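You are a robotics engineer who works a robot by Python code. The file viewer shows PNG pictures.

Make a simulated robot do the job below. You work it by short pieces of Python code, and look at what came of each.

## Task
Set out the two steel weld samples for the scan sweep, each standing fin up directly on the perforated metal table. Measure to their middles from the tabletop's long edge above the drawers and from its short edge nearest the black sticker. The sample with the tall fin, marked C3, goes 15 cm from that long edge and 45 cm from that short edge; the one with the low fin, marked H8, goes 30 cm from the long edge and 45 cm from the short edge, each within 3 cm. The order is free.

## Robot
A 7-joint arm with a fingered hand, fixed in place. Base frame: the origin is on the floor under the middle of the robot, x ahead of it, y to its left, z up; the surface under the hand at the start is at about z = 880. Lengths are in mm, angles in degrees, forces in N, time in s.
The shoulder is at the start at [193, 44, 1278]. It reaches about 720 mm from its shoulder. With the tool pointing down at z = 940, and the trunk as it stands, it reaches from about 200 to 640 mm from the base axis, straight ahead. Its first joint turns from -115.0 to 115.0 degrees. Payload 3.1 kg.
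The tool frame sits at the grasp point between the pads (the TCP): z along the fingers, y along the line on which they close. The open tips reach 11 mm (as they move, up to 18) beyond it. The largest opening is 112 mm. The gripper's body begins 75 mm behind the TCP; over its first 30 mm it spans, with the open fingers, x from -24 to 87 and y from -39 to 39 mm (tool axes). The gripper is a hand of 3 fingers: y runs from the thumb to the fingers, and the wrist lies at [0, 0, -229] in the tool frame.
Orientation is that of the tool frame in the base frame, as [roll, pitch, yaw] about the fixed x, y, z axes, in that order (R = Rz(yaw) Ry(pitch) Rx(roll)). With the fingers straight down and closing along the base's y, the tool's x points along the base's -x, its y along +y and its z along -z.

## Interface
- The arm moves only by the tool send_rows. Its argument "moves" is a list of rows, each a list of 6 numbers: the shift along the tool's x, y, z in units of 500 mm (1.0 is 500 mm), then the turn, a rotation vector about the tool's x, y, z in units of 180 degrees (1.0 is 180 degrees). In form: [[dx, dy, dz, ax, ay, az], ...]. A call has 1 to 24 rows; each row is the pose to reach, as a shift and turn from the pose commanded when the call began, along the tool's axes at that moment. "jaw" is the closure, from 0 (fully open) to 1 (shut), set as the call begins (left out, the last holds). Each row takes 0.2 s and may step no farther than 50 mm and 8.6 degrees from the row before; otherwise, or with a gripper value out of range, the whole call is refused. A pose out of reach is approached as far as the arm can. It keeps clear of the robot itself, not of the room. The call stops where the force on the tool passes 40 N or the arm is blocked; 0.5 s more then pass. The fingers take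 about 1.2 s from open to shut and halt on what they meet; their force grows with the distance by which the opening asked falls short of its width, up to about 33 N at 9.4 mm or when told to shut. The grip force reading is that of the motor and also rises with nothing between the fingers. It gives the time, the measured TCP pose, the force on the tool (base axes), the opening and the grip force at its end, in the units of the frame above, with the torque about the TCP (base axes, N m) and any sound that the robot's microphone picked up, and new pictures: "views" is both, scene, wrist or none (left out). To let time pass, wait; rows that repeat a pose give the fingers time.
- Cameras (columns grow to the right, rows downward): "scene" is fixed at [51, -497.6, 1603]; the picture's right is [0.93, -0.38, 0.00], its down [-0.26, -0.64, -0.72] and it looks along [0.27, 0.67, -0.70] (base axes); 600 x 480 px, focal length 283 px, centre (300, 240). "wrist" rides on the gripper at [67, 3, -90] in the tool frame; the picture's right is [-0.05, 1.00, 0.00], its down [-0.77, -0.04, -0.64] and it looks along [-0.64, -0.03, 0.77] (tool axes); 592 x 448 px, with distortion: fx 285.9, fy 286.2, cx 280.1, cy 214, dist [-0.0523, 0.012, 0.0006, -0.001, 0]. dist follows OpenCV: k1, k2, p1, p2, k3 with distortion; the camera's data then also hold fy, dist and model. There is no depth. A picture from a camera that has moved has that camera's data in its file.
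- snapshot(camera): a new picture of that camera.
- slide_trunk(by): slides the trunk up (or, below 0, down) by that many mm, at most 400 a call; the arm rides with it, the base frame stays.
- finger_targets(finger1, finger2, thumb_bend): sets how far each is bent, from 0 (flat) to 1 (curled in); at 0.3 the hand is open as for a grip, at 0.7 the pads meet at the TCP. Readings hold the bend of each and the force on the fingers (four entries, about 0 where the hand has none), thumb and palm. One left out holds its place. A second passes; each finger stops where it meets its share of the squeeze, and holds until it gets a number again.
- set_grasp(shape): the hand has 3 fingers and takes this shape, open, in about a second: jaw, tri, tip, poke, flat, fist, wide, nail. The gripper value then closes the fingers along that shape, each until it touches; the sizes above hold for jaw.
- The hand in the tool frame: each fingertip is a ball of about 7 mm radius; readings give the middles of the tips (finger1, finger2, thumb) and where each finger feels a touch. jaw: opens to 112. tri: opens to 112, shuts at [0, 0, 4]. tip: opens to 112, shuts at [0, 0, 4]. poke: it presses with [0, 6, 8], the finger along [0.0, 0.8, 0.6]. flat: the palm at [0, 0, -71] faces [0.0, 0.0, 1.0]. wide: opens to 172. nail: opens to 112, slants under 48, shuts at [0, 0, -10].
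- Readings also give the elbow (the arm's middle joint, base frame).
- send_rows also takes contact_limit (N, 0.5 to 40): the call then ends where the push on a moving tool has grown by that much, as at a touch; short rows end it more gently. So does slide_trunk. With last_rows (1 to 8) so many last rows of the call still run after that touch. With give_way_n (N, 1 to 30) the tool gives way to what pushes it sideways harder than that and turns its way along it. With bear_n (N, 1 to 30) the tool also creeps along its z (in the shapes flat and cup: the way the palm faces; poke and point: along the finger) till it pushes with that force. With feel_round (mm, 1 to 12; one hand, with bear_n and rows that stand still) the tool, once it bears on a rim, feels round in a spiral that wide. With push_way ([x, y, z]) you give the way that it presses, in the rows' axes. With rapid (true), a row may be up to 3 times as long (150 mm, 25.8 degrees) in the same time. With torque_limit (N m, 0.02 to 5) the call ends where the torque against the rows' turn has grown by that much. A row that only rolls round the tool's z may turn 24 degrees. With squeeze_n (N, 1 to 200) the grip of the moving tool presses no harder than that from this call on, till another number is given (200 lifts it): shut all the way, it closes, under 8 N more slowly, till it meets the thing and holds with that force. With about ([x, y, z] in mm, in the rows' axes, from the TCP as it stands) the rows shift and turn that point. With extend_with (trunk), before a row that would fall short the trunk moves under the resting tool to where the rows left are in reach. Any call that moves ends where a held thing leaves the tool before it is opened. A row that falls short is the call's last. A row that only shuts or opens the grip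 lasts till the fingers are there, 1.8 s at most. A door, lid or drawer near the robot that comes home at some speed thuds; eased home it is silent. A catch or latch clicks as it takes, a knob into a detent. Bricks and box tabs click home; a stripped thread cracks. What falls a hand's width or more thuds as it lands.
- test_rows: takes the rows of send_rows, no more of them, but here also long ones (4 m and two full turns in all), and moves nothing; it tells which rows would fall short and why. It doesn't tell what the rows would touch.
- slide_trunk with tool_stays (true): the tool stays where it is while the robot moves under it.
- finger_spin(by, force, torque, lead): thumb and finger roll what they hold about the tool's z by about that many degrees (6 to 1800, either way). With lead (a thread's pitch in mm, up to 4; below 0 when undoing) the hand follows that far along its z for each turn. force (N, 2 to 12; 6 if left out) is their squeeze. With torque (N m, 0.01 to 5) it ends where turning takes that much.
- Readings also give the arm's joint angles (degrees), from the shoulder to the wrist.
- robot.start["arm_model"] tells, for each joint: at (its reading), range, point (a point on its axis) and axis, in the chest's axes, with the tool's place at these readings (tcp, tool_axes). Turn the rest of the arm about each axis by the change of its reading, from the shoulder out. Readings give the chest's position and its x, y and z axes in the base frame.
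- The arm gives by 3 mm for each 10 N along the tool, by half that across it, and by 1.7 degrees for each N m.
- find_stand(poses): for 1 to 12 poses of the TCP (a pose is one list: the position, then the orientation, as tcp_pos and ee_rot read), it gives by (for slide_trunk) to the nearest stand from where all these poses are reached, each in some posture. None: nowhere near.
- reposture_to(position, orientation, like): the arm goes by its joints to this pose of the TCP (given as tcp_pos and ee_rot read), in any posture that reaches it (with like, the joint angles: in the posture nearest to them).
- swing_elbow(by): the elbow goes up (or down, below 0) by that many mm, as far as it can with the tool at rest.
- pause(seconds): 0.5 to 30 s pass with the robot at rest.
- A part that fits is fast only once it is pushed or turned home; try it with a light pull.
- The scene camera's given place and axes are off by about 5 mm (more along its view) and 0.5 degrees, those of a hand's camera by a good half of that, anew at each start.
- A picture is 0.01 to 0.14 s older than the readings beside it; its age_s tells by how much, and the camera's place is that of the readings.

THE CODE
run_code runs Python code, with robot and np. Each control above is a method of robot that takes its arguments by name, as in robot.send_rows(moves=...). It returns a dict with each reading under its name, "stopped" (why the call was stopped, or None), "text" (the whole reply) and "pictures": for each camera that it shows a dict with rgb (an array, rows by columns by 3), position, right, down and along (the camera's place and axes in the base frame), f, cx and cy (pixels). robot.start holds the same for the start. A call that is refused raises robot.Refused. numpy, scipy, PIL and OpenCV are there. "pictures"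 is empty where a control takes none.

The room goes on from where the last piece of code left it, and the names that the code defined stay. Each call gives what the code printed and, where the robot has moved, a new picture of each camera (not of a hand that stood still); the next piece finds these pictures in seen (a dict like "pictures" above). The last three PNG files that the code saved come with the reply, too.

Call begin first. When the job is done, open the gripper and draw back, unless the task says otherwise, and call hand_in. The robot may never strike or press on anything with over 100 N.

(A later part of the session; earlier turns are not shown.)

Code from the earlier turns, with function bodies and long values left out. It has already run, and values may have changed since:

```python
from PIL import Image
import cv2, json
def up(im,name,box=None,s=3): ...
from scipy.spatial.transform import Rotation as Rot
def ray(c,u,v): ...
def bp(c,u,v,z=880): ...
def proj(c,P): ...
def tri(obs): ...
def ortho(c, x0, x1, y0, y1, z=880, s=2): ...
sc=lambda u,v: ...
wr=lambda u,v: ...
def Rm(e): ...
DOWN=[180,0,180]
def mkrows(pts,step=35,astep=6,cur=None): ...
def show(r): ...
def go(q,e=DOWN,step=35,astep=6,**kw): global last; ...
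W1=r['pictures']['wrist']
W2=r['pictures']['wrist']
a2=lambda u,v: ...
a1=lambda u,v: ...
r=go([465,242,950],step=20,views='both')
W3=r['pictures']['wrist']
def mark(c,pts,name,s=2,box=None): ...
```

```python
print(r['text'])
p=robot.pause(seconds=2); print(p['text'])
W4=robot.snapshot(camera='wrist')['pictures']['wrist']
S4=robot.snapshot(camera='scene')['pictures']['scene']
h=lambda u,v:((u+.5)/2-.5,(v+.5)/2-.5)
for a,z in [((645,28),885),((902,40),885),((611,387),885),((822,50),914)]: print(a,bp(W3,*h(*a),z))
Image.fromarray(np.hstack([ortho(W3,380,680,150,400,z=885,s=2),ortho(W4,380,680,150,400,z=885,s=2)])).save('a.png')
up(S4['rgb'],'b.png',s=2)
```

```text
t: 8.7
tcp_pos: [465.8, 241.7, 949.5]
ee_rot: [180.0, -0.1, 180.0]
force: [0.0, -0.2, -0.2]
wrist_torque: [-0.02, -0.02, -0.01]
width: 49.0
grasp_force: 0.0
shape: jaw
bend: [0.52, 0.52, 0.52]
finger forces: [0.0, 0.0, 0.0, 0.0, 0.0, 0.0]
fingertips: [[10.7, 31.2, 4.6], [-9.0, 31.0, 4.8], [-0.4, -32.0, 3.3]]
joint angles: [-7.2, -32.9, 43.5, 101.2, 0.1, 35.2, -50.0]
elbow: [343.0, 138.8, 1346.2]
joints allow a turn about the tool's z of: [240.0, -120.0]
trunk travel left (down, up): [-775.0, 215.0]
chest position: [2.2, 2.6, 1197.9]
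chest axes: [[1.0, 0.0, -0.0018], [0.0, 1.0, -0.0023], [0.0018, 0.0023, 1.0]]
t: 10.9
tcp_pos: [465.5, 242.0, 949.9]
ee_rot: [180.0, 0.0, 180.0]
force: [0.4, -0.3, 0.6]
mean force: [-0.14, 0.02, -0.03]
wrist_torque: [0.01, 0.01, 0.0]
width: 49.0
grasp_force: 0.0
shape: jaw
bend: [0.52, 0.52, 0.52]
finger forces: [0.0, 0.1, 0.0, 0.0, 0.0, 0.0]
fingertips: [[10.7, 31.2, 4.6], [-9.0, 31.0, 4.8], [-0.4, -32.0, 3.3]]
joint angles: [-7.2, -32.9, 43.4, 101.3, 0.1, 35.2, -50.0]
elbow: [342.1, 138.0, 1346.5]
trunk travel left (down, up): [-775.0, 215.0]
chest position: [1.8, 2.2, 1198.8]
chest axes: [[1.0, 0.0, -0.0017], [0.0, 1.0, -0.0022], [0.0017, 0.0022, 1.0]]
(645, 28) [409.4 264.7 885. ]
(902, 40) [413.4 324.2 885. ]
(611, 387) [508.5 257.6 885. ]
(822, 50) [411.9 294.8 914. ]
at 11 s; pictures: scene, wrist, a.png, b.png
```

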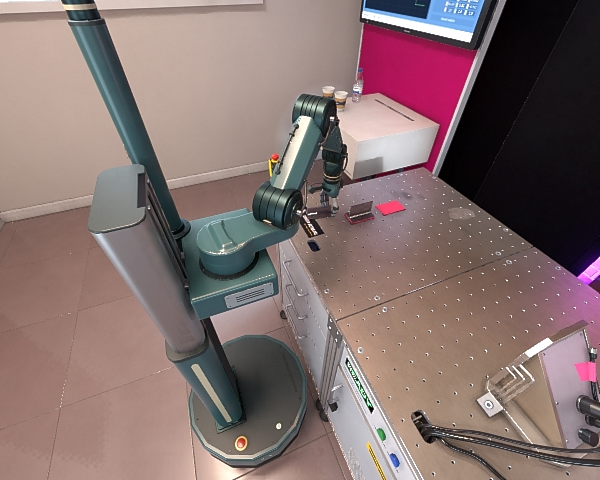

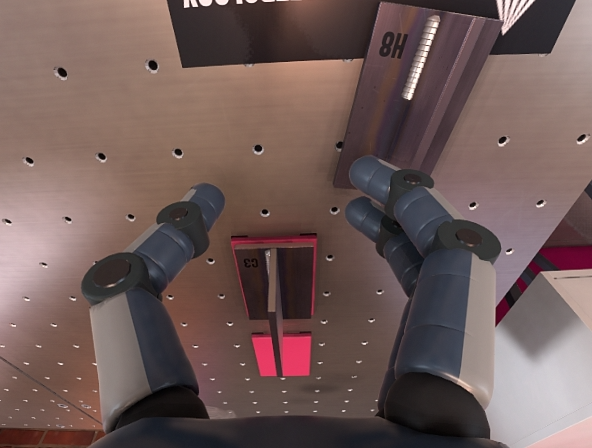

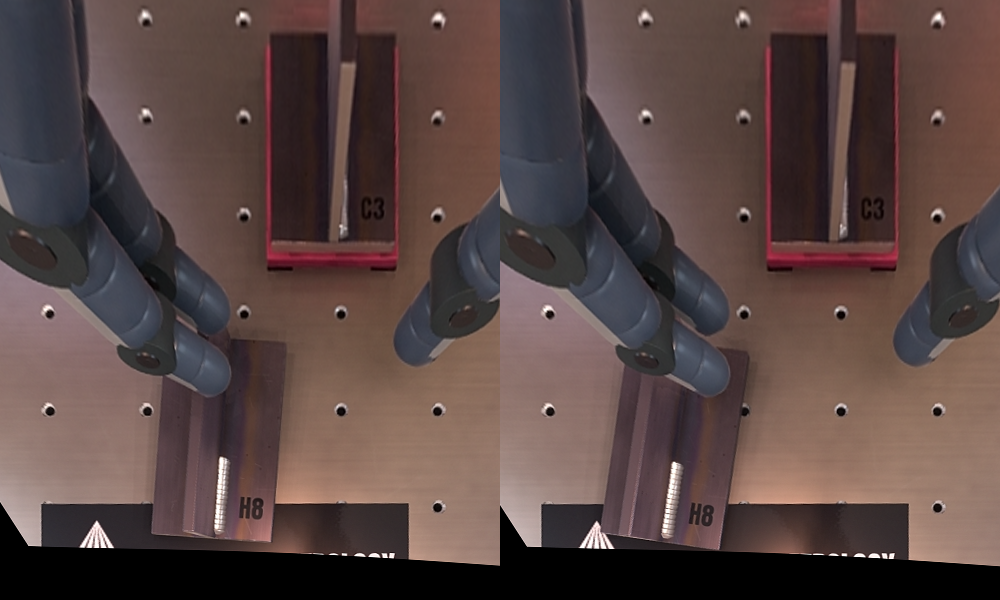

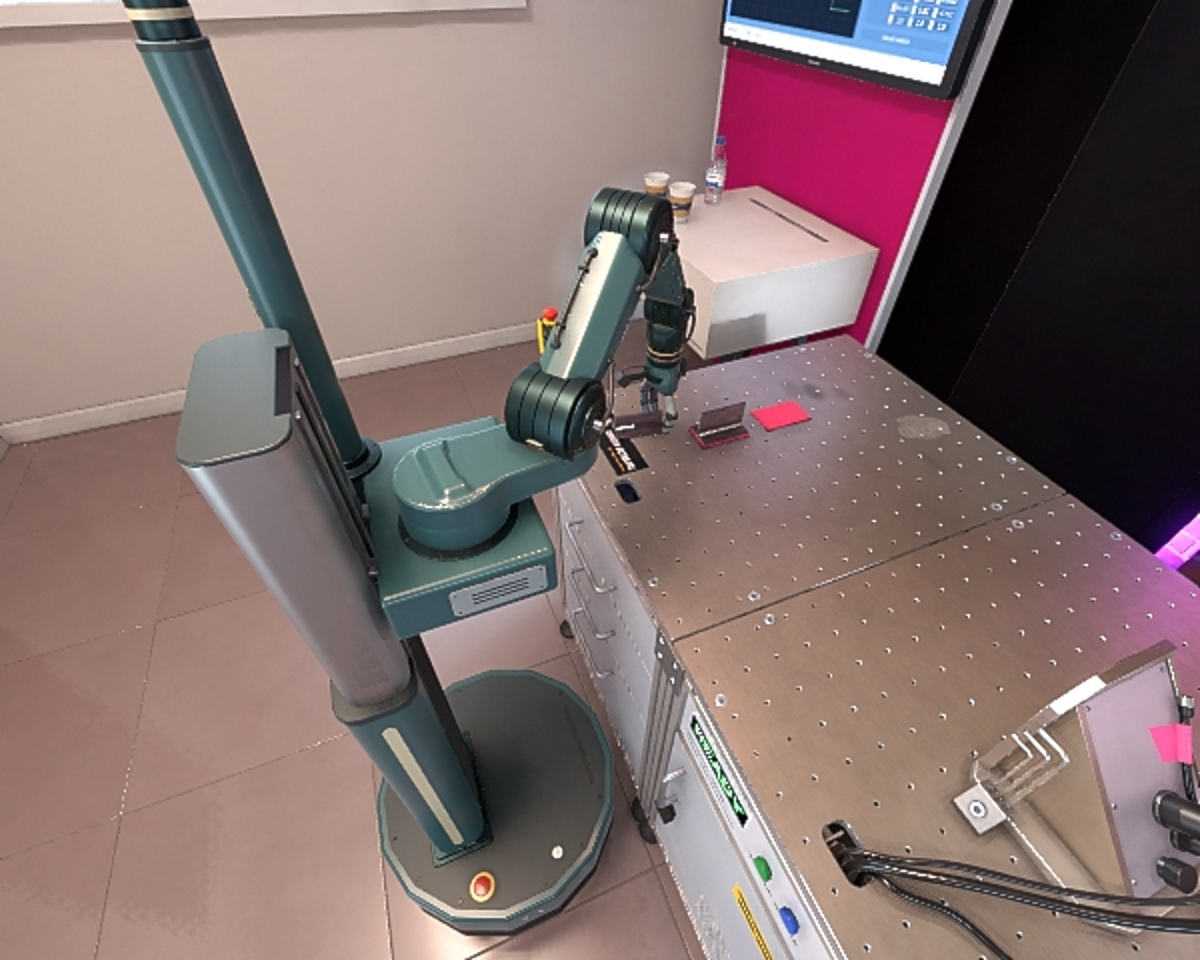

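```python
last=p
E8=[180,0,171.1]
r=go([458.5,311.7,960],E8,step=20,views='both')
W5=r['pictures']['wrist']
def model(c,yaw,zb,zt):
    R=Rot.from_euler('z',yaw,degrees=True)
    pts=[[-50,-30,zb],[-50,30,zb],[50,-30,zb],[50,30,zb],[-50,0,zt],[0,0,zt],[50,0,zt]]
    return R.apply(pts)+[c[0],c[1],0]
mark(W5,model((458.5,311.7),-8.9,885,914),'a.png')
```

```text
{'stopped': None, 'tcp_pos': [456.9, 312.2, 960.4], 'ee_rot': [179.8, 0.3, 171.2], 'force': [-0.4, 1.1, -0.6], 'wrist_torque': [-0.02, 0.0, 0.0], 'width': 49.0, 'grasp_force': 0.1, 'joint angles': [-16.4, -29.7, 46.9, 90.1, -0.2, 42.4, -35.0], 'elbow': [330.6, 179.3, 1334.7]}
at 13 s; pictures: scene, wrist, a.png
```

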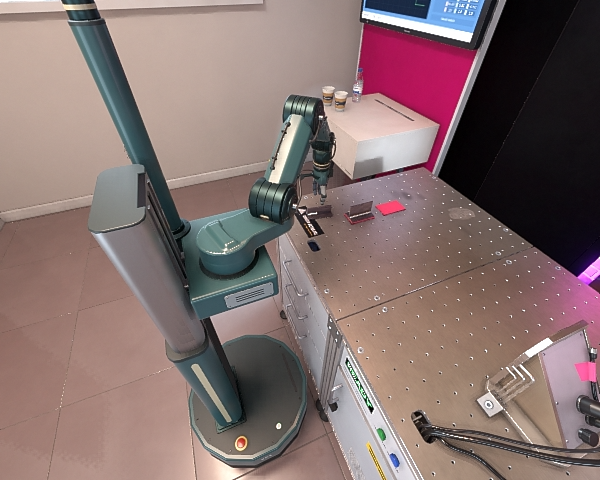

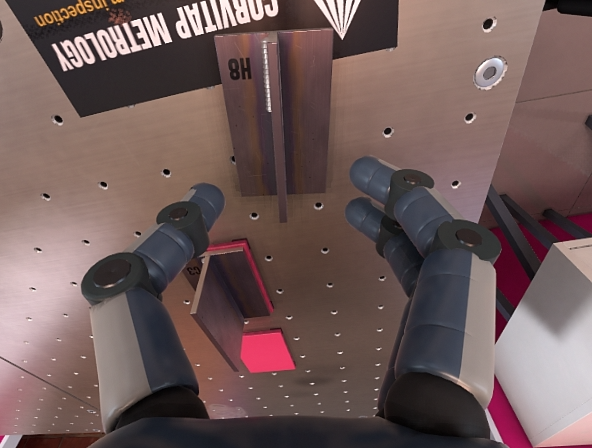

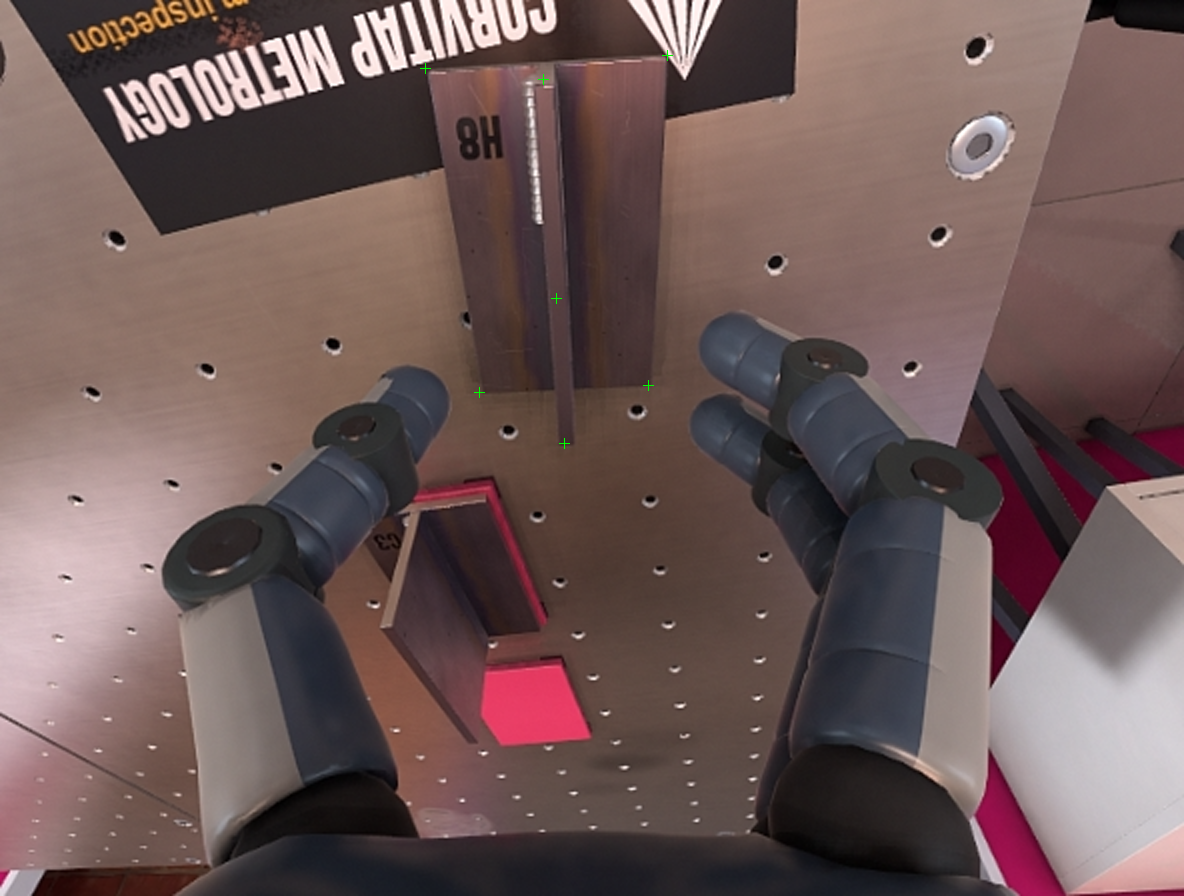

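```python
r=go([459,311.7,903],E8,step=10,contact_limit=6,jaw=0.68,views='both')
print(r['fingertips'],r['finger forces'])
```

```text
{'stopped': None, 'tcp_pos': [460.5, 312.3, 904.0], 'ee_rot': [179.9, 0.2, 171.2], 'force': [-0.4, -0.6, 0.7], 'wrist_torque': [-0.01, -0.03, 0.01], 'width': 35.8, 'grasp_force': 0.1, 'joint angles': [-16.9, -28.7, 56.9, 87.3, -0.2, 35.5, -35.5], 'elbow': [344.8, 195.7, 1299.2]}
[[10.2, 25.5, 4.7], [-9.5, 24.7, 5.6], [0.0, -26.1, 3.0]] [0.1, 0.0, 0.0, 0.0, 0.1, 0.0]
at 16 s; pictures: scene, wrist
```

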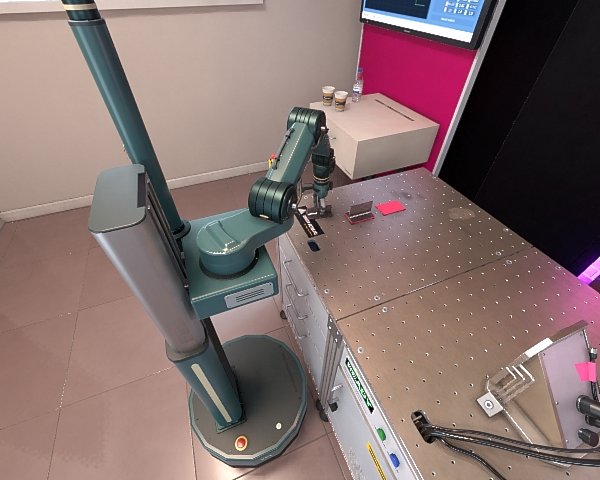

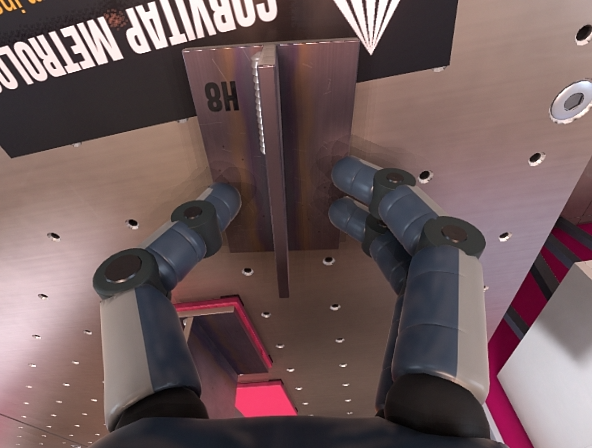

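```python
Z=[0,0,0,0,0,0]
last=robot.send_rows(moves=[Z]*5,jaw=1.0); show(last); print(last['fingertips'],last['finger forces'])
pg=np.array(last['tcp_pos'])
if 1<last['width']<10:
    r=go(pg+[0,0,25],E8,step=6,views='both'); print(r['text'])
```

```text
{'stopped': None, 'tcp_pos': [461.1, 312.3, 902.3], 'ee_rot': [179.9, 0.2, 171.2], 'force': [0.1, 0.1, -0.7], 'wrist_torque': [0.01, -0.01, 0.02], 'width': 1.4, 'grasp_force': 32.9, 'joint angles': [-16.8, -28.8, 56.9, 87.5, -0.1, 35.2, -35.5], 'elbow': [344.8, 195.7, 1299.2]}
[[10.1, 4.9, 4.0], [-9.6, 5.0, 4.9], [-0.6, -7.0, 3.2]] [15.1, 15.2, 0.0, 0.0, 30.2, 0.1]
{'stopped': None, 'tcp_pos': [459.2, 312.1, 927.9], 'ee_rot': [-179.7, -0.4, 171.2], 'force': [0.1, -0.1, -3.5], 'wrist_torque': [0.02, 0.01, 0.01], 'width': 1.4, 'grasp_force': 32.9, 'joint angles': [-16.7, -28.7, 52.8, 88.0, 0.3, 39.4, -36.0], 'elbow': [339.5, 187.8, 1312.3]}
t: 20.4
tcp_pos: [459.2, 312.1, 927.9]
ee_rot: [-179.7, -0.4, 171.2]
force: [0.1, -0.1, -3.5]
wrist_torque: [0.02, 0.01, 0.01]
width: 1.4
grasp_force: 32.9
shape: jaw
bend: [0.71, 0.71, 0.69]
finger forces: [15.0, 15.0, 0.0, 0.0, 29.8, 0.1]
fingertips: [[10.1, 4.9, 4.0], [-9.6, 5.0, 4.9], [-0.6, -7.0, 3.2]]
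touch: [[10.2, 2.3, 4.3], [-9.6, 1.5, 4.5], [-0.8, -2.6, 2.7]]
joint angles: [-16.7, -28.7, 52.8, 88.0, 0.3, 39.4, -36.0]
elbow: [339.5, 187.8, 1312.3]
joints allow a turn about the tool's z of: [220.0, -140.0]
trunk travel left (down, up): [-775.0, 215.0]
chest position: [2.0, 2.7, 1198.1]
chest axes: [[1.0, 0.0, -0.002], [0.0, 1.0, -0.0029], [0.002, 0.0029, 1.0]]
at 20 s; pictures: scene, wrist
```

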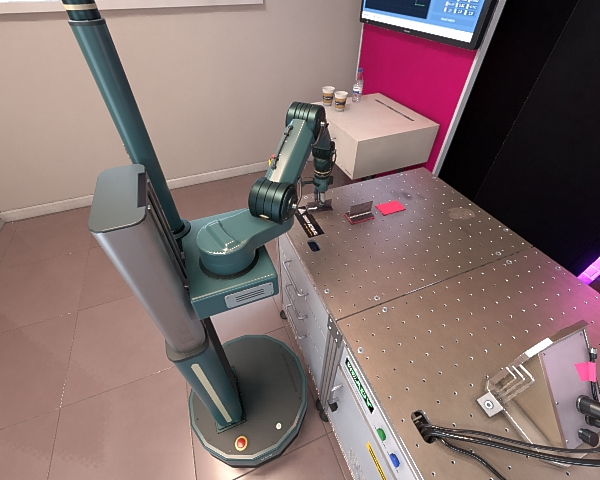

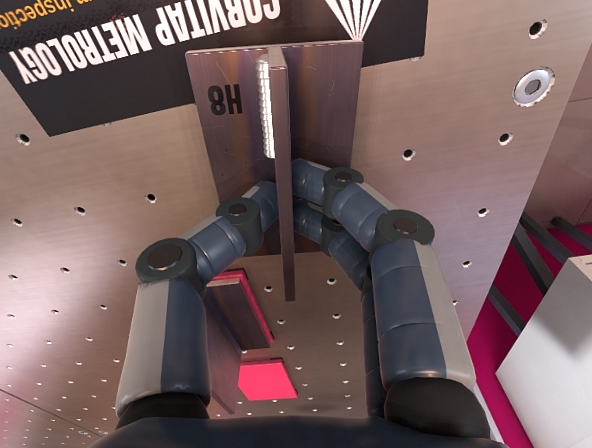

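```python
last=robot.send_rows(moves=mkrows([([459,312,995],E8),([470,100,995],DOWN)],step=18)); show(last)
last=robot.send_rows(moves=mkrows([([603,3.5,990],DOWN),([603,3.5,930],DOWN)],step=15),views='both'); show(last)
W6=last['pictures']['wrist']
Image.fromarray(ortho(W6,400,900,-250,300,s=2)).save('a.png')
```

```text
{'stopped': None, 'tcp_pos': [469.1, 99.9, 994.9], 'ee_rot': [179.7, 0.1, 179.6], 'force': [-0.1, 0.5, -3.5], 'wrist_torque': [0.02, -0.03, 0.02], 'width': 1.5, 'grasp_force': 32.4, 'joint angles': [8.8, -32.7, 27.0, 118.4, 0.3, 34.2, -66.0], 'elbow': [326.6, 32.3, 1391.1]}
{'stopped': None, 'tcp_pos': [603.8, 4.1, 928.3], 'ee_rot': [-179.9, 0.2, -179.8], 'force': [-0.5, 0.0, -3.4], 'wrist_torque': [0.03, -0.01, 0.03], 'width': 2.0, 'grasp_force': 33.1, 'joint angles': [12.3, -16.9, 58.4, 75.4, -0.1, 45.9, -85.4], 'elbow': [413.2, -11.8, 1294.6]}
at 28 s; pictures: scene, wrist, a.png
```

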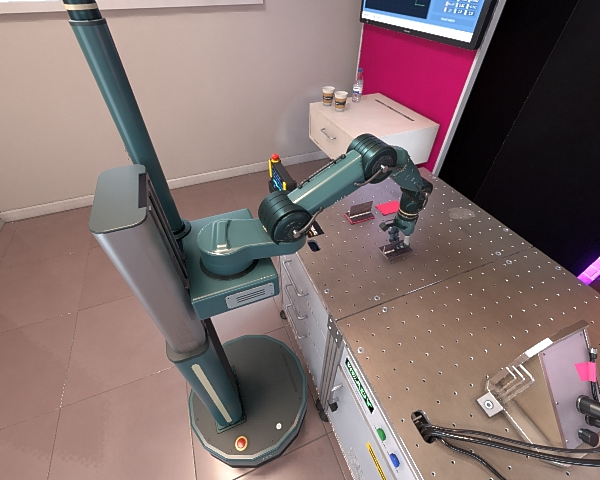

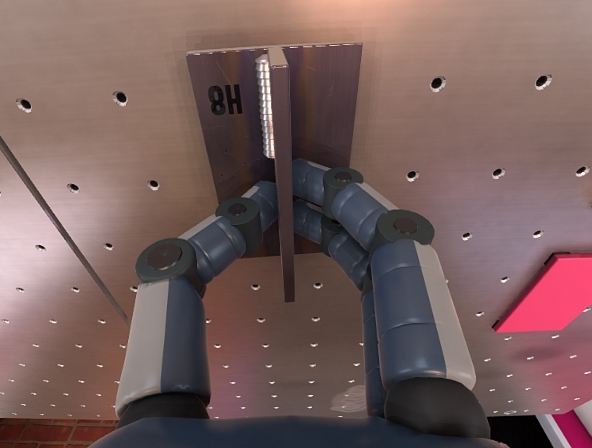

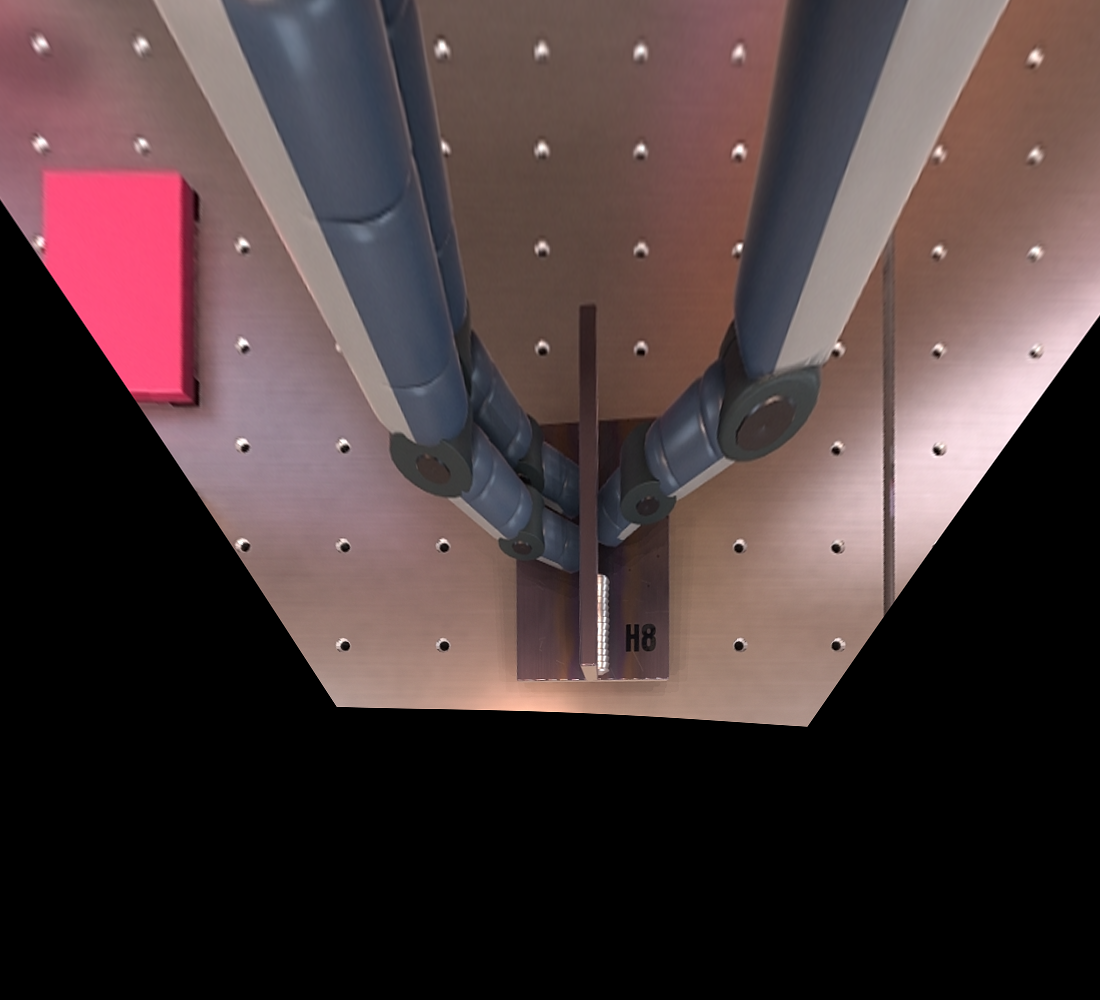

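```python
go([603,4,910],step=6)
r=go([603,4,898],step=1.5,contact_limit=4,views='wrist')
last=robot.pause(seconds=0.6); print(last['tcp_pos'],last['mean force'])
```

```text
{'stopped': None, 'tcp_pos': [603.6, 2.9, 910.7], 'ee_rot': [-179.9, 0.2, -179.8], 'force': [0.1, -0.2, -2.9], 'wrist_torque': [-0.01, 0.02, 0.05], 'width': 2.0, 'grasp_force': 33.5, 'joint angles': [12.2, -16.7, 61.1, 74.9, -0.1, 43.7, -85.5], 'elbow': [418.8, -11.3, 1284.8]}
{'stopped': "stopped in row 9: the force on the tool changed by as much as was asked; the commanded pose now lies on the row's line, as far along as the tool got", 'tcp_pos': [602.3, 5.7, 902.9], 'ee_rot': [179.9, -0.5, -179.9], 'force': [0.7, -0.6, -2.0], 'wrist_torque': [0.03, -0.01, 0.04], 'width': 2.0, 'grasp_force': 32.6, 'joint angles': [11.9, -16.5, 63.0, 73.7, 0.3, 43.6, -85.8], 'elbow': [421.8, -9.9, 1274.3]}
[602.2, 5.7, 903.0] [0.23, -0.09, -2.78]
at 32 s; pictures: scene, wrist
```

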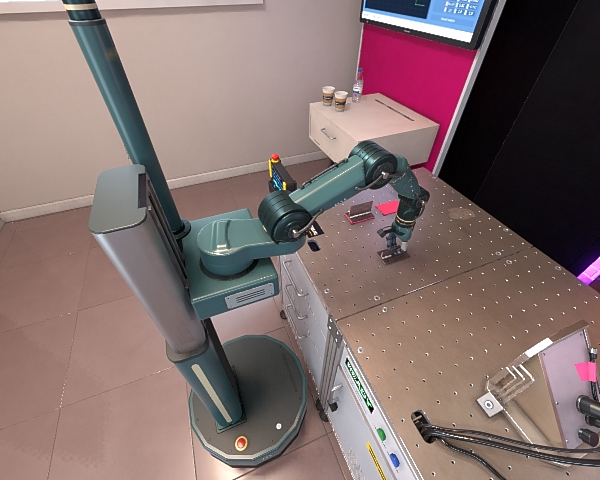

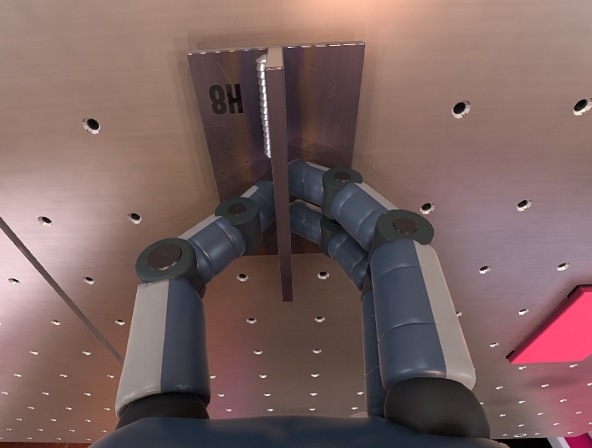

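```python
last=robot.send_rows(moves=[[0,0,0.6/500,0,0,0],[0,0,1.2/500,0,0,0]]+[[0,0,1.2/500,0,0,0]]*3); show(last); print(last.get('mean force'))
```

```text
{'stopped': None, 'tcp_pos': [601.9, 5.2, 902.7], 'ee_rot': [179.9, -0.5, -179.9], 'force': [0.6, -0.5, -0.9], 'wrist_torque': [0.05, -0.01, -0.05], 'width': 2.0, 'grasp_force': 32.9, 'joint angles': [12.0, -16.5, 62.9, 73.8, 0.3, 43.4, -85.8], 'elbow': [421.8, -9.9, 1274.3]}
[0.54, 0.0, -1.79]
at 33 s; pictures: scene, wrist
```

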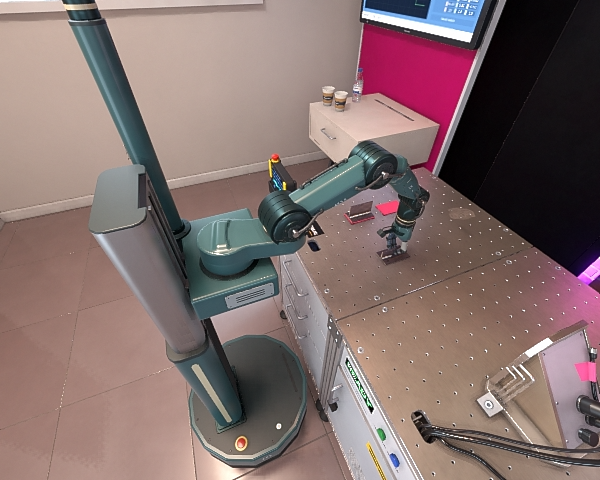

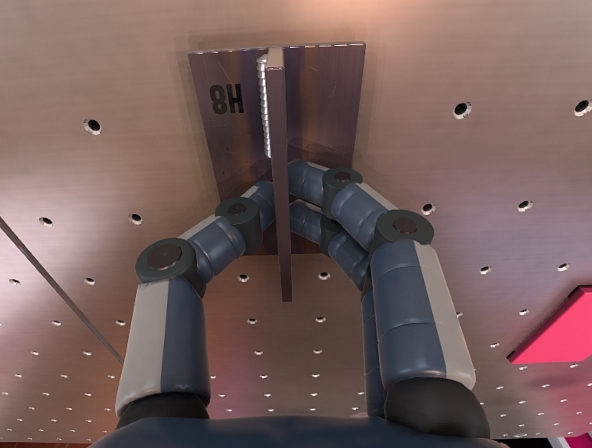

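```python
last=robot.send_rows(moves=[[0,0,1.0/500,0,0,0]]*4); show(last); print(last.get('mean force'))
last=robot.send_rows(moves=[Z]*4,jaw=0.65); show(last)
pg=np.array(last['tcp_pos'])
go(pg+[0,0,40],step=10)
r=go([570,5,1020],step=25,views='both')
W7=r['pictures']['wrist']
mark(W7,model((601.5,4.5),0,885,914),'a.png')
```

```text
{'stopped': None, 'tcp_pos': [602.1, 5.2, 902.5], 'ee_rot': [179.9, -0.4, 180.0], 'force': [-0.2, -0.7, 2.4], 'wrist_torque': [0.05, -0.01, 0.0], 'width': 2.0, 'grasp_force': 33.8, 'joint angles': [11.9, -16.4, 63.2, 73.4, 0.3, 43.6, -85.8], 'elbow': [423.3, -9.2, 1274.6]}
[-1.11, 0.2, 1.76]
{'stopped': None, 'tcp_pos': [601.6, 5.2, 901.3], 'ee_rot': [179.9, -0.4, -179.9], 'force': [0.0, 0.8, 1.1], 'wrist_torque': [-0.05, 0.0, -0.02], 'width': 39.4, 'grasp_force': 0.0, 'joint angles': [11.8, -16.4, 63.1, 73.6, 0.2, 43.4, -85.7], 'elbow': [420.0, -10.4, 1276.1]}
{'stopped': None, 'tcp_pos': [600.5, 4.1, 939.8], 'ee_rot': [-179.8, 0.1, 179.5], 'force': [-0.1, -0.2, 0.3], 'wrist_torque': [0.01, -0.04, 0.03], 'width': 39.4, 'grasp_force': 0.0, 'joint angles': [12.2, -17.0, 56.3, 76.7, -0.3, 46.8, -84.7], 'elbow': [410.7, -9.2, 1303.4]}
{'stopped': None, 'tcp_pos': [571.7, 6.6, 1019.5], 'ee_rot': [179.7, 0.1, -179.8], 'force': [0.0, -0.1, 0.7], 'wrist_torque': [0.05, 0.0, 0.0], 'width': 39.4, 'grasp_force': 0.0, 'joint angles': [14.0, -19.7, 39.0, 88.0, 0.4, 52.9, -84.6], 'elbow': [369.0, -15.1, 1358.1]}
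at 39 s; pictures: scene, wrist, a.png
```

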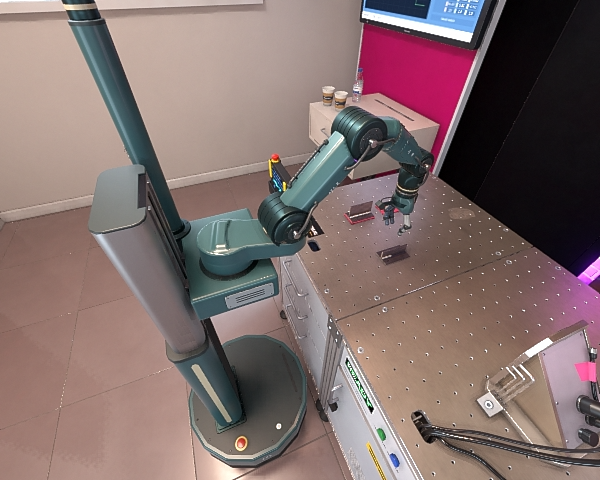

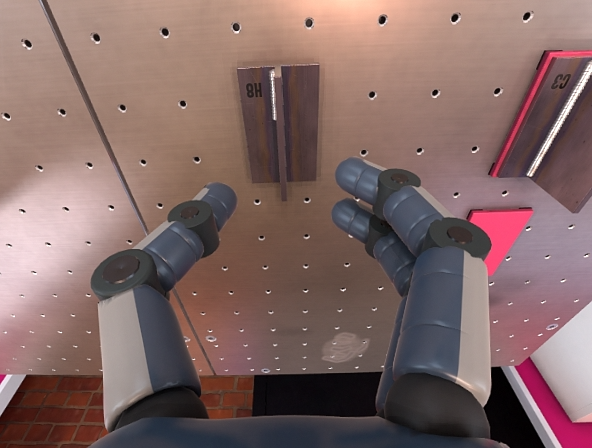

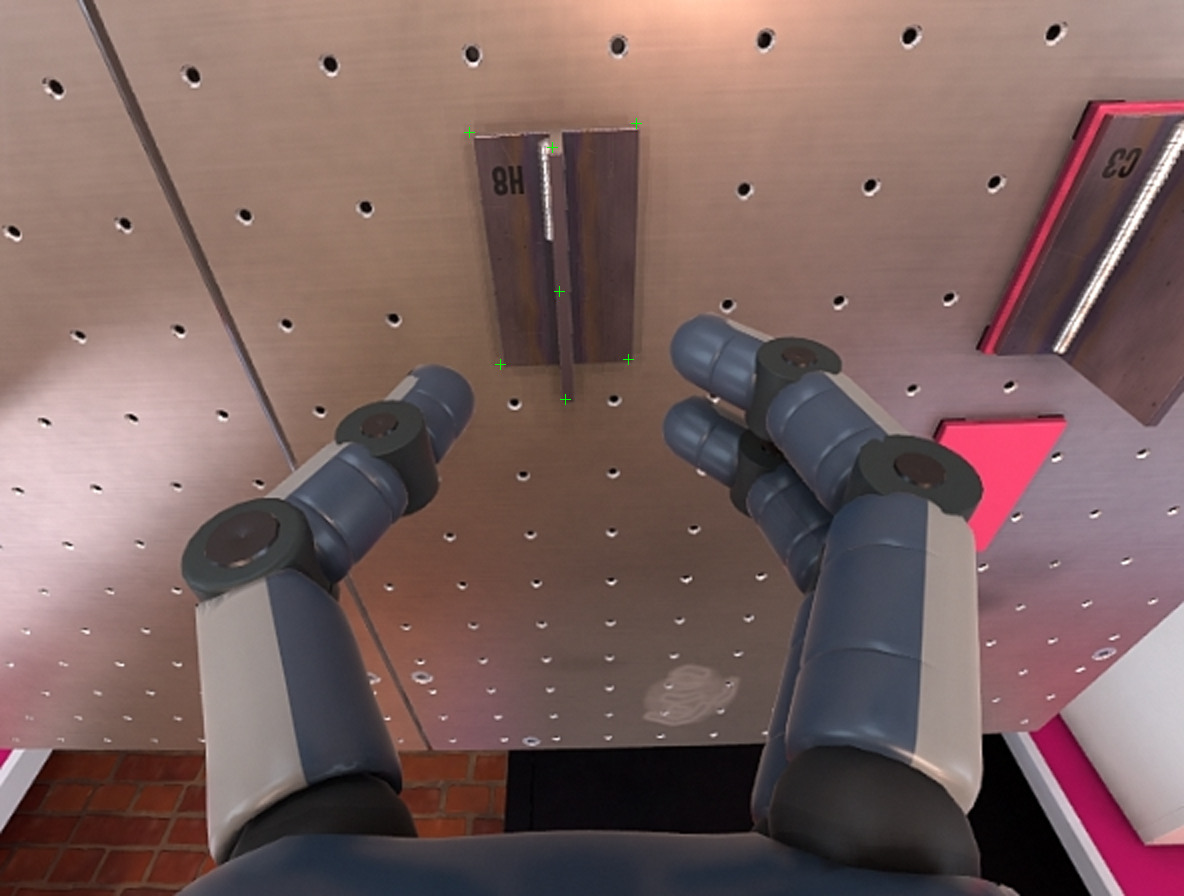

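```python
go([600.5,232.7,1020],step=25)
r=go([600.5,232.7,985],step=15,views='both')
last=robot.pause(seconds=1.5)
W8=robot.snapshot(camera='wrist')['pictures']['wrist']
mark(W8,model((600.5,232.7),0,891,944.5),'a.png')
```

```text
{'stopped': None, 'tcp_pos': [601.1, 231.4, 1019.1], 'ee_rot': [180.0, -0.3, -179.8], 'force': [-0.8, 0.3, 0.6], 'wrist_torque': [0.03, -0.01, 0.03], 'width': 39.4, 'grasp_force': 0.0, 'joint angles': [-12.6, -13.5, 60.3, 46.8, 0.3, 72.9, -64.1], 'elbow': [394.5, 129.0, 1285.0]}
{'stopped': None, 'tcp_pos': [600.2, 232.9, 986.0], 'ee_rot': [-179.9, 0.2, 179.6], 'force': [0.3, 0.2, 0.1], 'wrist_torque': [-0.04, 0.01, 0.0], 'width': 39.4, 'grasp_force': 0.1, 'joint angles': [-12.1, -14.7, 63.0, 50.1, -0.2, 66.5, -62.8], 'elbow': [397.6, 130.0, 1272.5]}
at 44 s; pictures: scene, wrist, a.png
```

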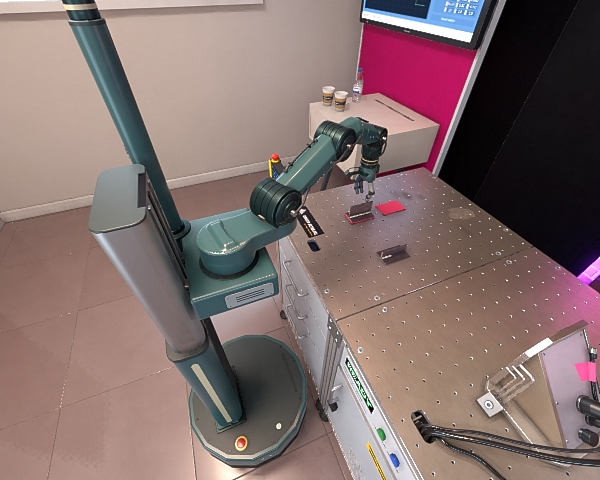

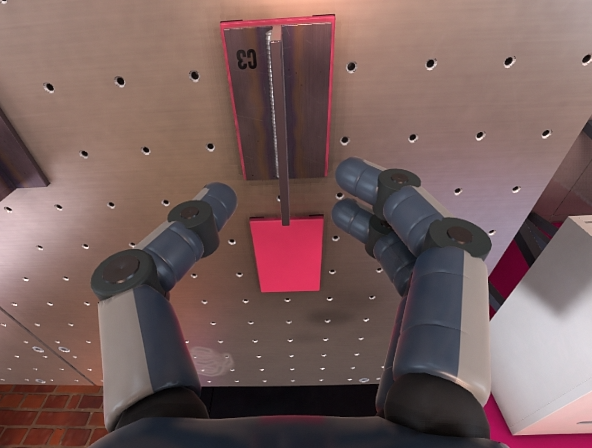

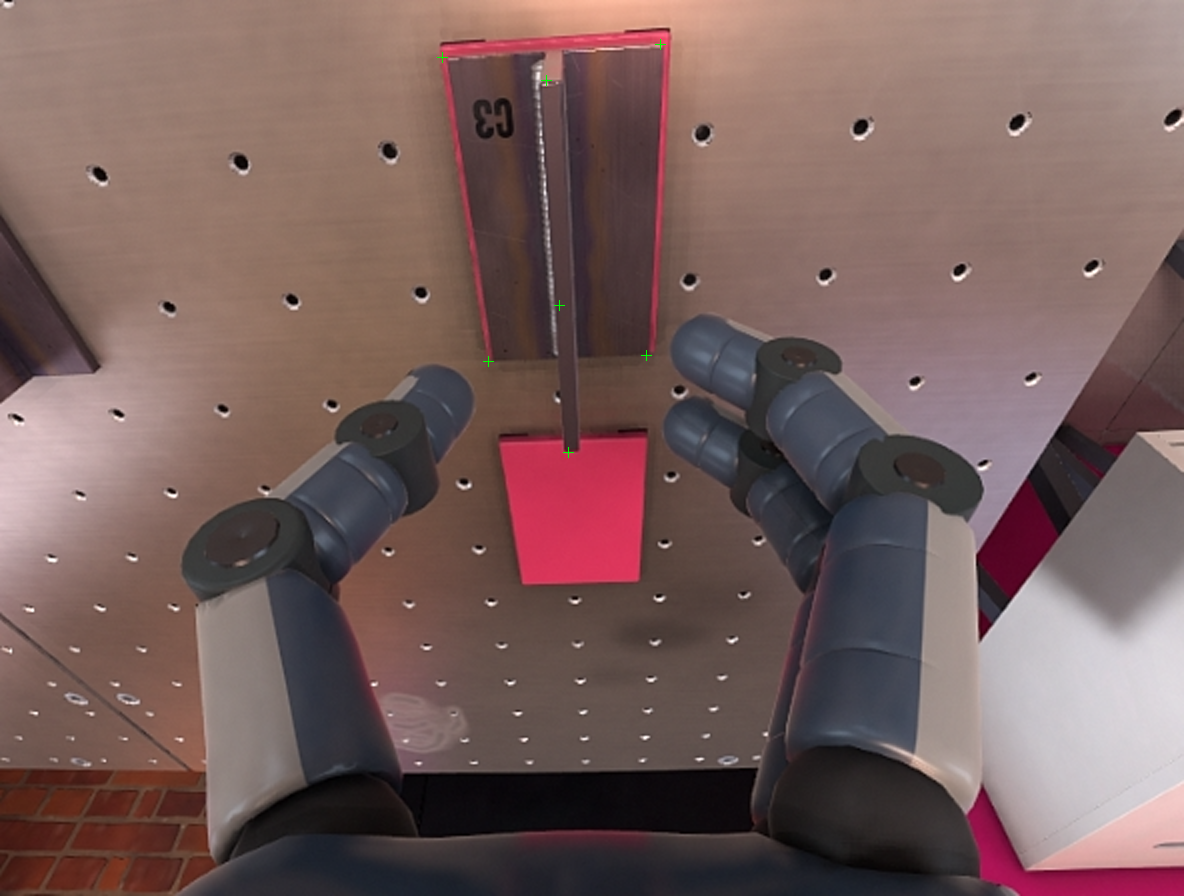

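```python
r=go([600.5,233.3,926],step=10,contact_limit=6,views='both')
```

```text
{'stopped': None, 'tcp_pos': [600.6, 233.1, 925.5], 'ee_rot': [-179.7, 0.1, -179.9], 'force': [-0.3, 0.7, -0.2], 'wrist_torque': [0.02, -0.01, 0.01], 'width': 39.4, 'grasp_force': 0.2, 'joint angles': [-12.8, -13.7, 71.9, 47.7, -0.2, 60.3, -63.5], 'elbow': [406.8, 136.6, 1242.2]}
at 47 s; pictures: scene, wrist
```

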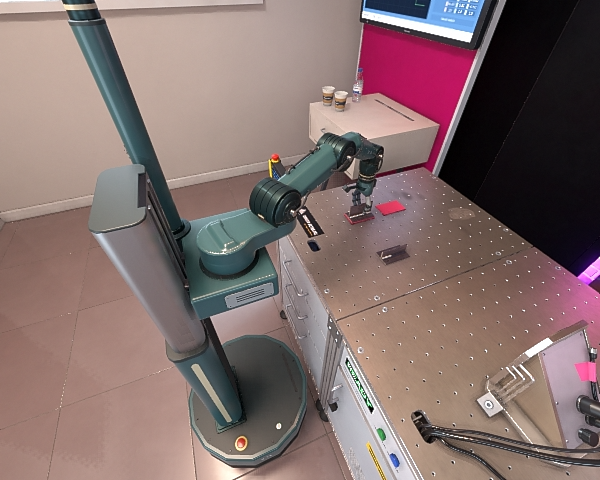

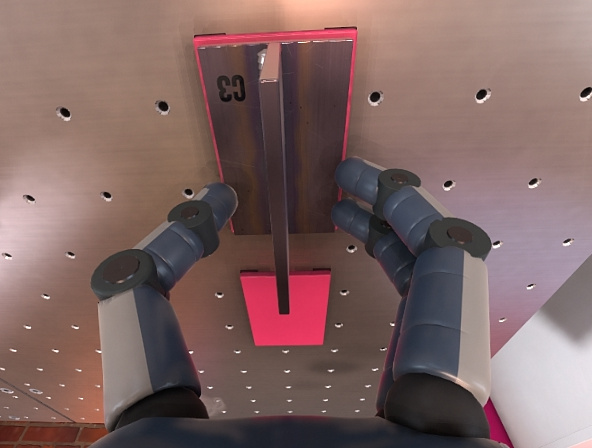

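```python
last=robot.send_rows(moves=[Z]*5,jaw=1.0); show(last); print(last['fingertips'],last['finger forces'])
pg=np.array(last['tcp_pos'])
if last['finger forces'][4]>10:
    r=go(pg+[0,0,35],step=5,views='both'); print(r['finger forces'])
```

```text
{'stopped': None, 'tcp_pos': [601.4, 233.1, 925.2], 'ee_rot': [-179.8, 0.1, -180.0], 'force': [-1.0, 0.4, -0.1], 'wrist_torque': [0.06, -0.02, 0.02], 'width': 3.1, 'grasp_force': 32.7, 'joint angles': [-12.7, -13.8, 71.7, 47.9, -0.1, 60.1, -63.5], 'elbow': [405.5, 135.9, 1237.3]}
[[10.2, 4.2, 3.5], [-10.5, 4.1, 3.3], [-0.9, -9.5, 1.7]] [15.1, 14.5, 0.1, 0.0, 29.2, 0.0]
{'stopped': None, 'tcp_pos': [600.7, 233.3, 961.2], 'ee_rot': [-179.9, -0.3, -179.9], 'force': [-0.9, -0.6, -4.8], 'wrist_torque': [0.03, -0.02, 0.02], 'width': 3.1, 'grasp_force': 33.4, 'joint angles': [-12.4, -14.0, 66.7, 48.9, 0.2, 64.5, -63.8], 'elbow': [402.0, 132.3, 1259.5]}
[15.2, 14.4, 0.0, 0.0, 29.3, 0.0]
at 53 s; pictures: scene, wrist
```

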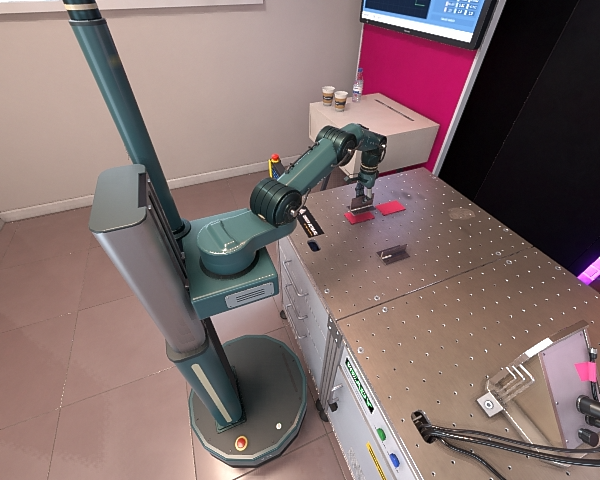

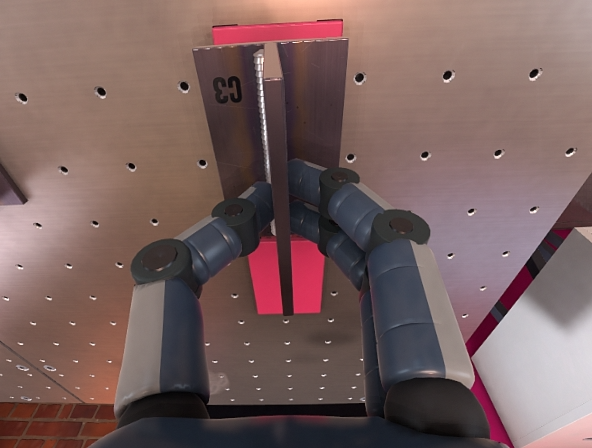

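```python
last=robot.send_rows(moves=mkrows([([600,233,1000],DOWN),([470,150,1000],DOWN),([452,4.5,1000],DOWN)],step=18)); show(last)
r=go([452,4.5,935],step=10,views='both')
```

```text
{'stopped': None, 'tcp_pos': [450.7, 4.1, 997.5], 'ee_rot': [179.7, 0.4, -179.9], 'force': [0.1, -1.3, -4.5], 'wrist_torque': [-0.02, 0.0, 0.02], 'width': 3.1, 'grasp_force': 33.2, 'joint angles': [21.8, -33.5, 21.6, 127.3, 0.4, 30.7, -78.8], 'elbow': [304.5, -29.0, 1407.3]}
{'stopped': None, 'tcp_pos': [452.2, 5.4, 934.6], 'ee_rot': [-179.9, -0.6, -179.9], 'force': [0.6, -0.2, -4.4], 'wrist_torque': [0.02, 0.02, 0.0], 'width': 3.1, 'grasp_force': 32.8, 'joint angles': [21.4, -33.2, 35.6, 126.2, 0.3, 18.6, -78.6], 'elbow': [352.3, -16.5, 1369.4]}
at 60 s; pictures: scene, wrist
```

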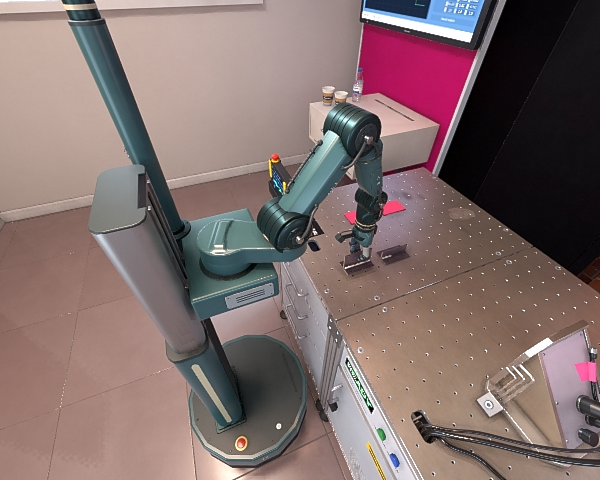

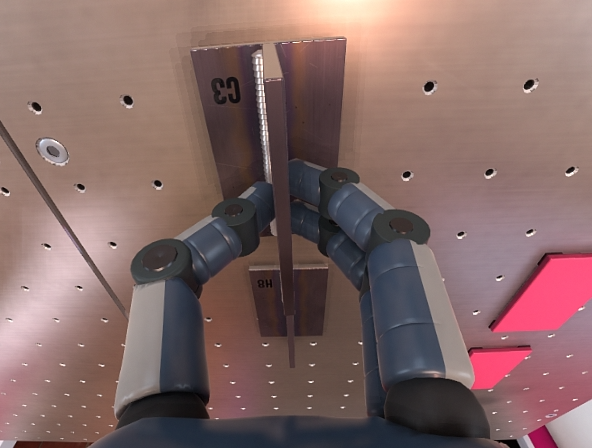

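```python
r=go([452,4.5,912],step=1.3,contact_limit=5,views='wrist')
last=robot.pause(seconds=0.6); print(last['tcp_pos'],last['mean force'])
for i in range(4):
    if last['mean force'][2]>-0.8: break
    robot.send_rows(moves=[[0,0,1.0/500,0,0,0]]*2)
    last=robot.pause(seconds=0.5); print(last['tcp_pos'],last['mean force'])
```

```text
{'stopped': "stopped in row 17: the force on the tool changed by as much as was asked; the commanded pose now lies on the row's line, as far along as the tool got", 'tcp_pos': [451.9, 4.3, 917.7], 'ee_rot': [180.0, 0.1, 179.8], 'force': [0.3, -0.5, -1.7], 'wrist_torque': [0.04, -0.02, -0.01], 'width': 3.0, 'grasp_force': 32.9, 'joint angles': [21.4, -33.2, 39.1, 126.2, -0.3, 14.4, -77.8], 'elbow': [361.1, -18.0, 1357.9]}
[451.8, 4.3, 917.7] [0.6, -0.05, -2.79]
[453.0, 4.4, 919.1] [0.21, -0.29, 0.3]
at 65 s; pictures: scene, wrist
```

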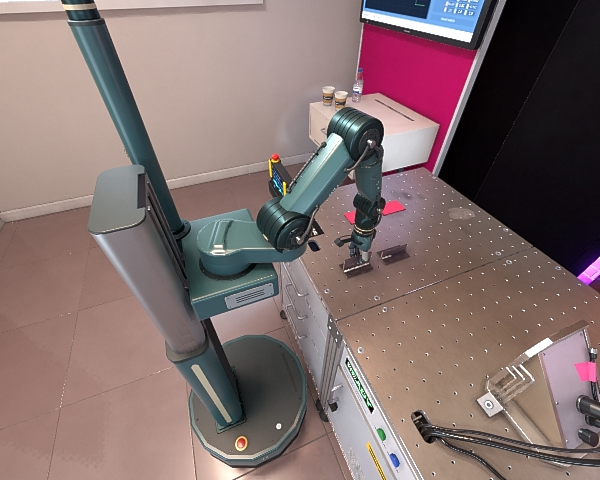

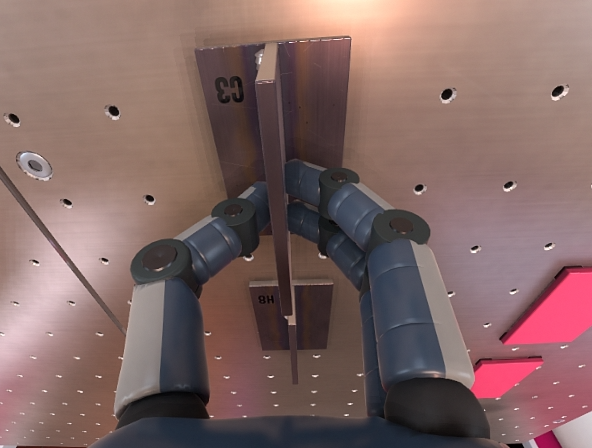

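```python
last=robot.send_rows(moves=[Z]*4,jaw=0.6); show(last)
pg=np.array(last['tcp_pos'])
go(pg+[0,0,50],step=10)
go([452,20,1060],step=25)
Rv=(Rot.from_euler('y',22,degrees=True)*Rm(DOWN)).as_euler('xyz',degrees=True)
rows=mkrows([([400,170,1180],Rv)],step=25,astep=4)
print(robot.test_rows(moves=rows)['text'])
```

```text
{'stopped': None, 'tcp_pos': [453.5, 4.4, 919.1], 'ee_rot': [-179.9, 0.1, 179.8], 'force': [0.0, 0.4, 0.7], 'wrist_torque': [-0.02, 0.01, -0.02], 'width': 45.1, 'grasp_force': 0.1, 'joint angles': [21.3, -33.1, 39.3, 126.0, -0.6, 14.5, -77.5], 'elbow': [359.0, -14.4, 1358.1]}
{'stopped': None, 'tcp_pos': [451.9, 3.1, 967.4], 'ee_rot': [-179.9, 0.1, 179.8], 'force': [0.2, -0.6, 0.1], 'wrist_torque': [-0.03, -0.01, 0.02], 'width': 45.1, 'grasp_force': 0.1, 'joint angles': [21.3, -33.1, 28.1, 127.5, -0.3, 24.1, -77.7], 'elbow': [326.3, -23.2, 1390.8]}
{'stopped': None, 'tcp_pos': [453.6, 20.2, 1058.6], 'ee_rot': [179.8, 0.2, -179.8], 'force': [0.6, -0.5, 0.2], 'wrist_torque': [0.0, 0.01, 0.0], 'width': 44.9, 'grasp_force': 0.0, 'joint angles': [19.1, -32.9, 11.2, 122.7, 0.3, 45.8, -76.5], 'elbow': [267.2, -27.3, 1423.1]}
every row is in reach
fingertips at the last pose, as now bent (base frame): [[388.0, 197.0, 1182.0], [407.0, 197.0, 1174.0], [398.0, 139.0, 1179.0]]
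at 70 s; pictures: scene, wrist
```

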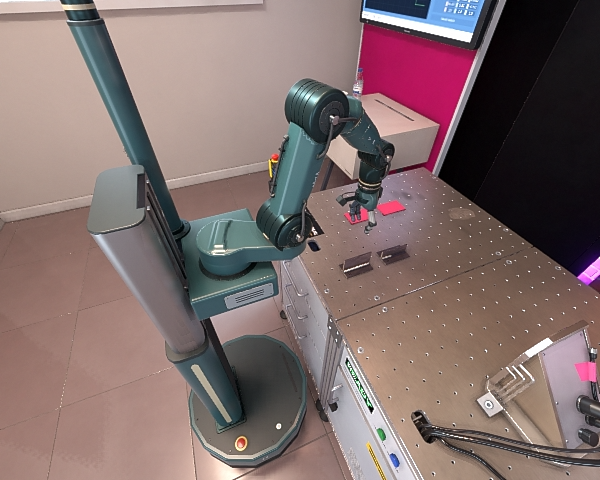

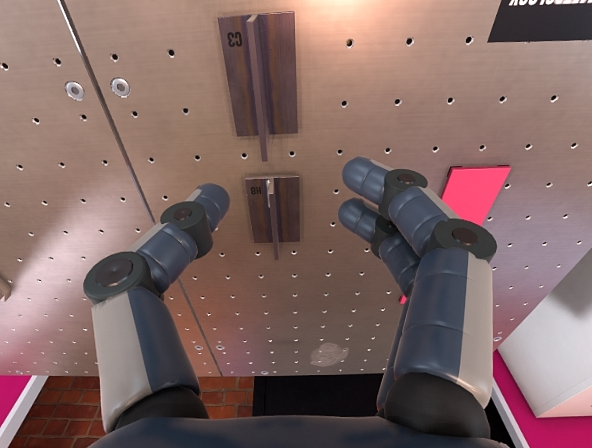

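```python
last=robot.send_rows(moves=rows,jaw=0.0); show(last)
last=robot.pause(seconds=3)
W9=robot.snapshot(camera='wrist')['pictures']['wrist']
S9=robot.snapshot(camera='scene')['pictures']['scene']
def ann(c,name):
    o=ortho(c,250,850,-200,520,z=882,s=2).copy()
    f=lambda x,y:(int((520-y)*2),int((850-x)*2))
    cv2.line(o,f(301.5,520),f(301.5,-200),(0,255,0),1); cv2.line(o,f(250,454.5),f(850,454.5),(0,255,0),1)
    for x in (451.5,601.5):
        cv2.rectangle(o,f(x-50,4.5-30),f(x+50,4.5+30),(0,255,255),1); cv2.drawMarker(o,f(x,4.5),(0,255,255),cv2.MARKER_CROSS,12,1)
    Image.fromarray(o).save(name)
ann(W9,'a.png'); ann(S9,'b.png')
```

```text
{'stopped': None, 'tcp_pos': [399.1, 168.0, 1182.6], 'ee_rot': [-179.9, -22.1, -179.9], 'force': [-0.3, 0.0, -0.1], 'wrist_torque': [0.02, -0.02, 0.01], 'width': 111.2, 'grasp_force': 0.0, 'joint angles': [-1.6, -28.4, 16.1, 87.1, 10.7, 96.0, -60.8], 'elbow': [283.7, 52.8, 1416.6]}
at 75 s; pictures: scene, wrist, a.png, b.png
```

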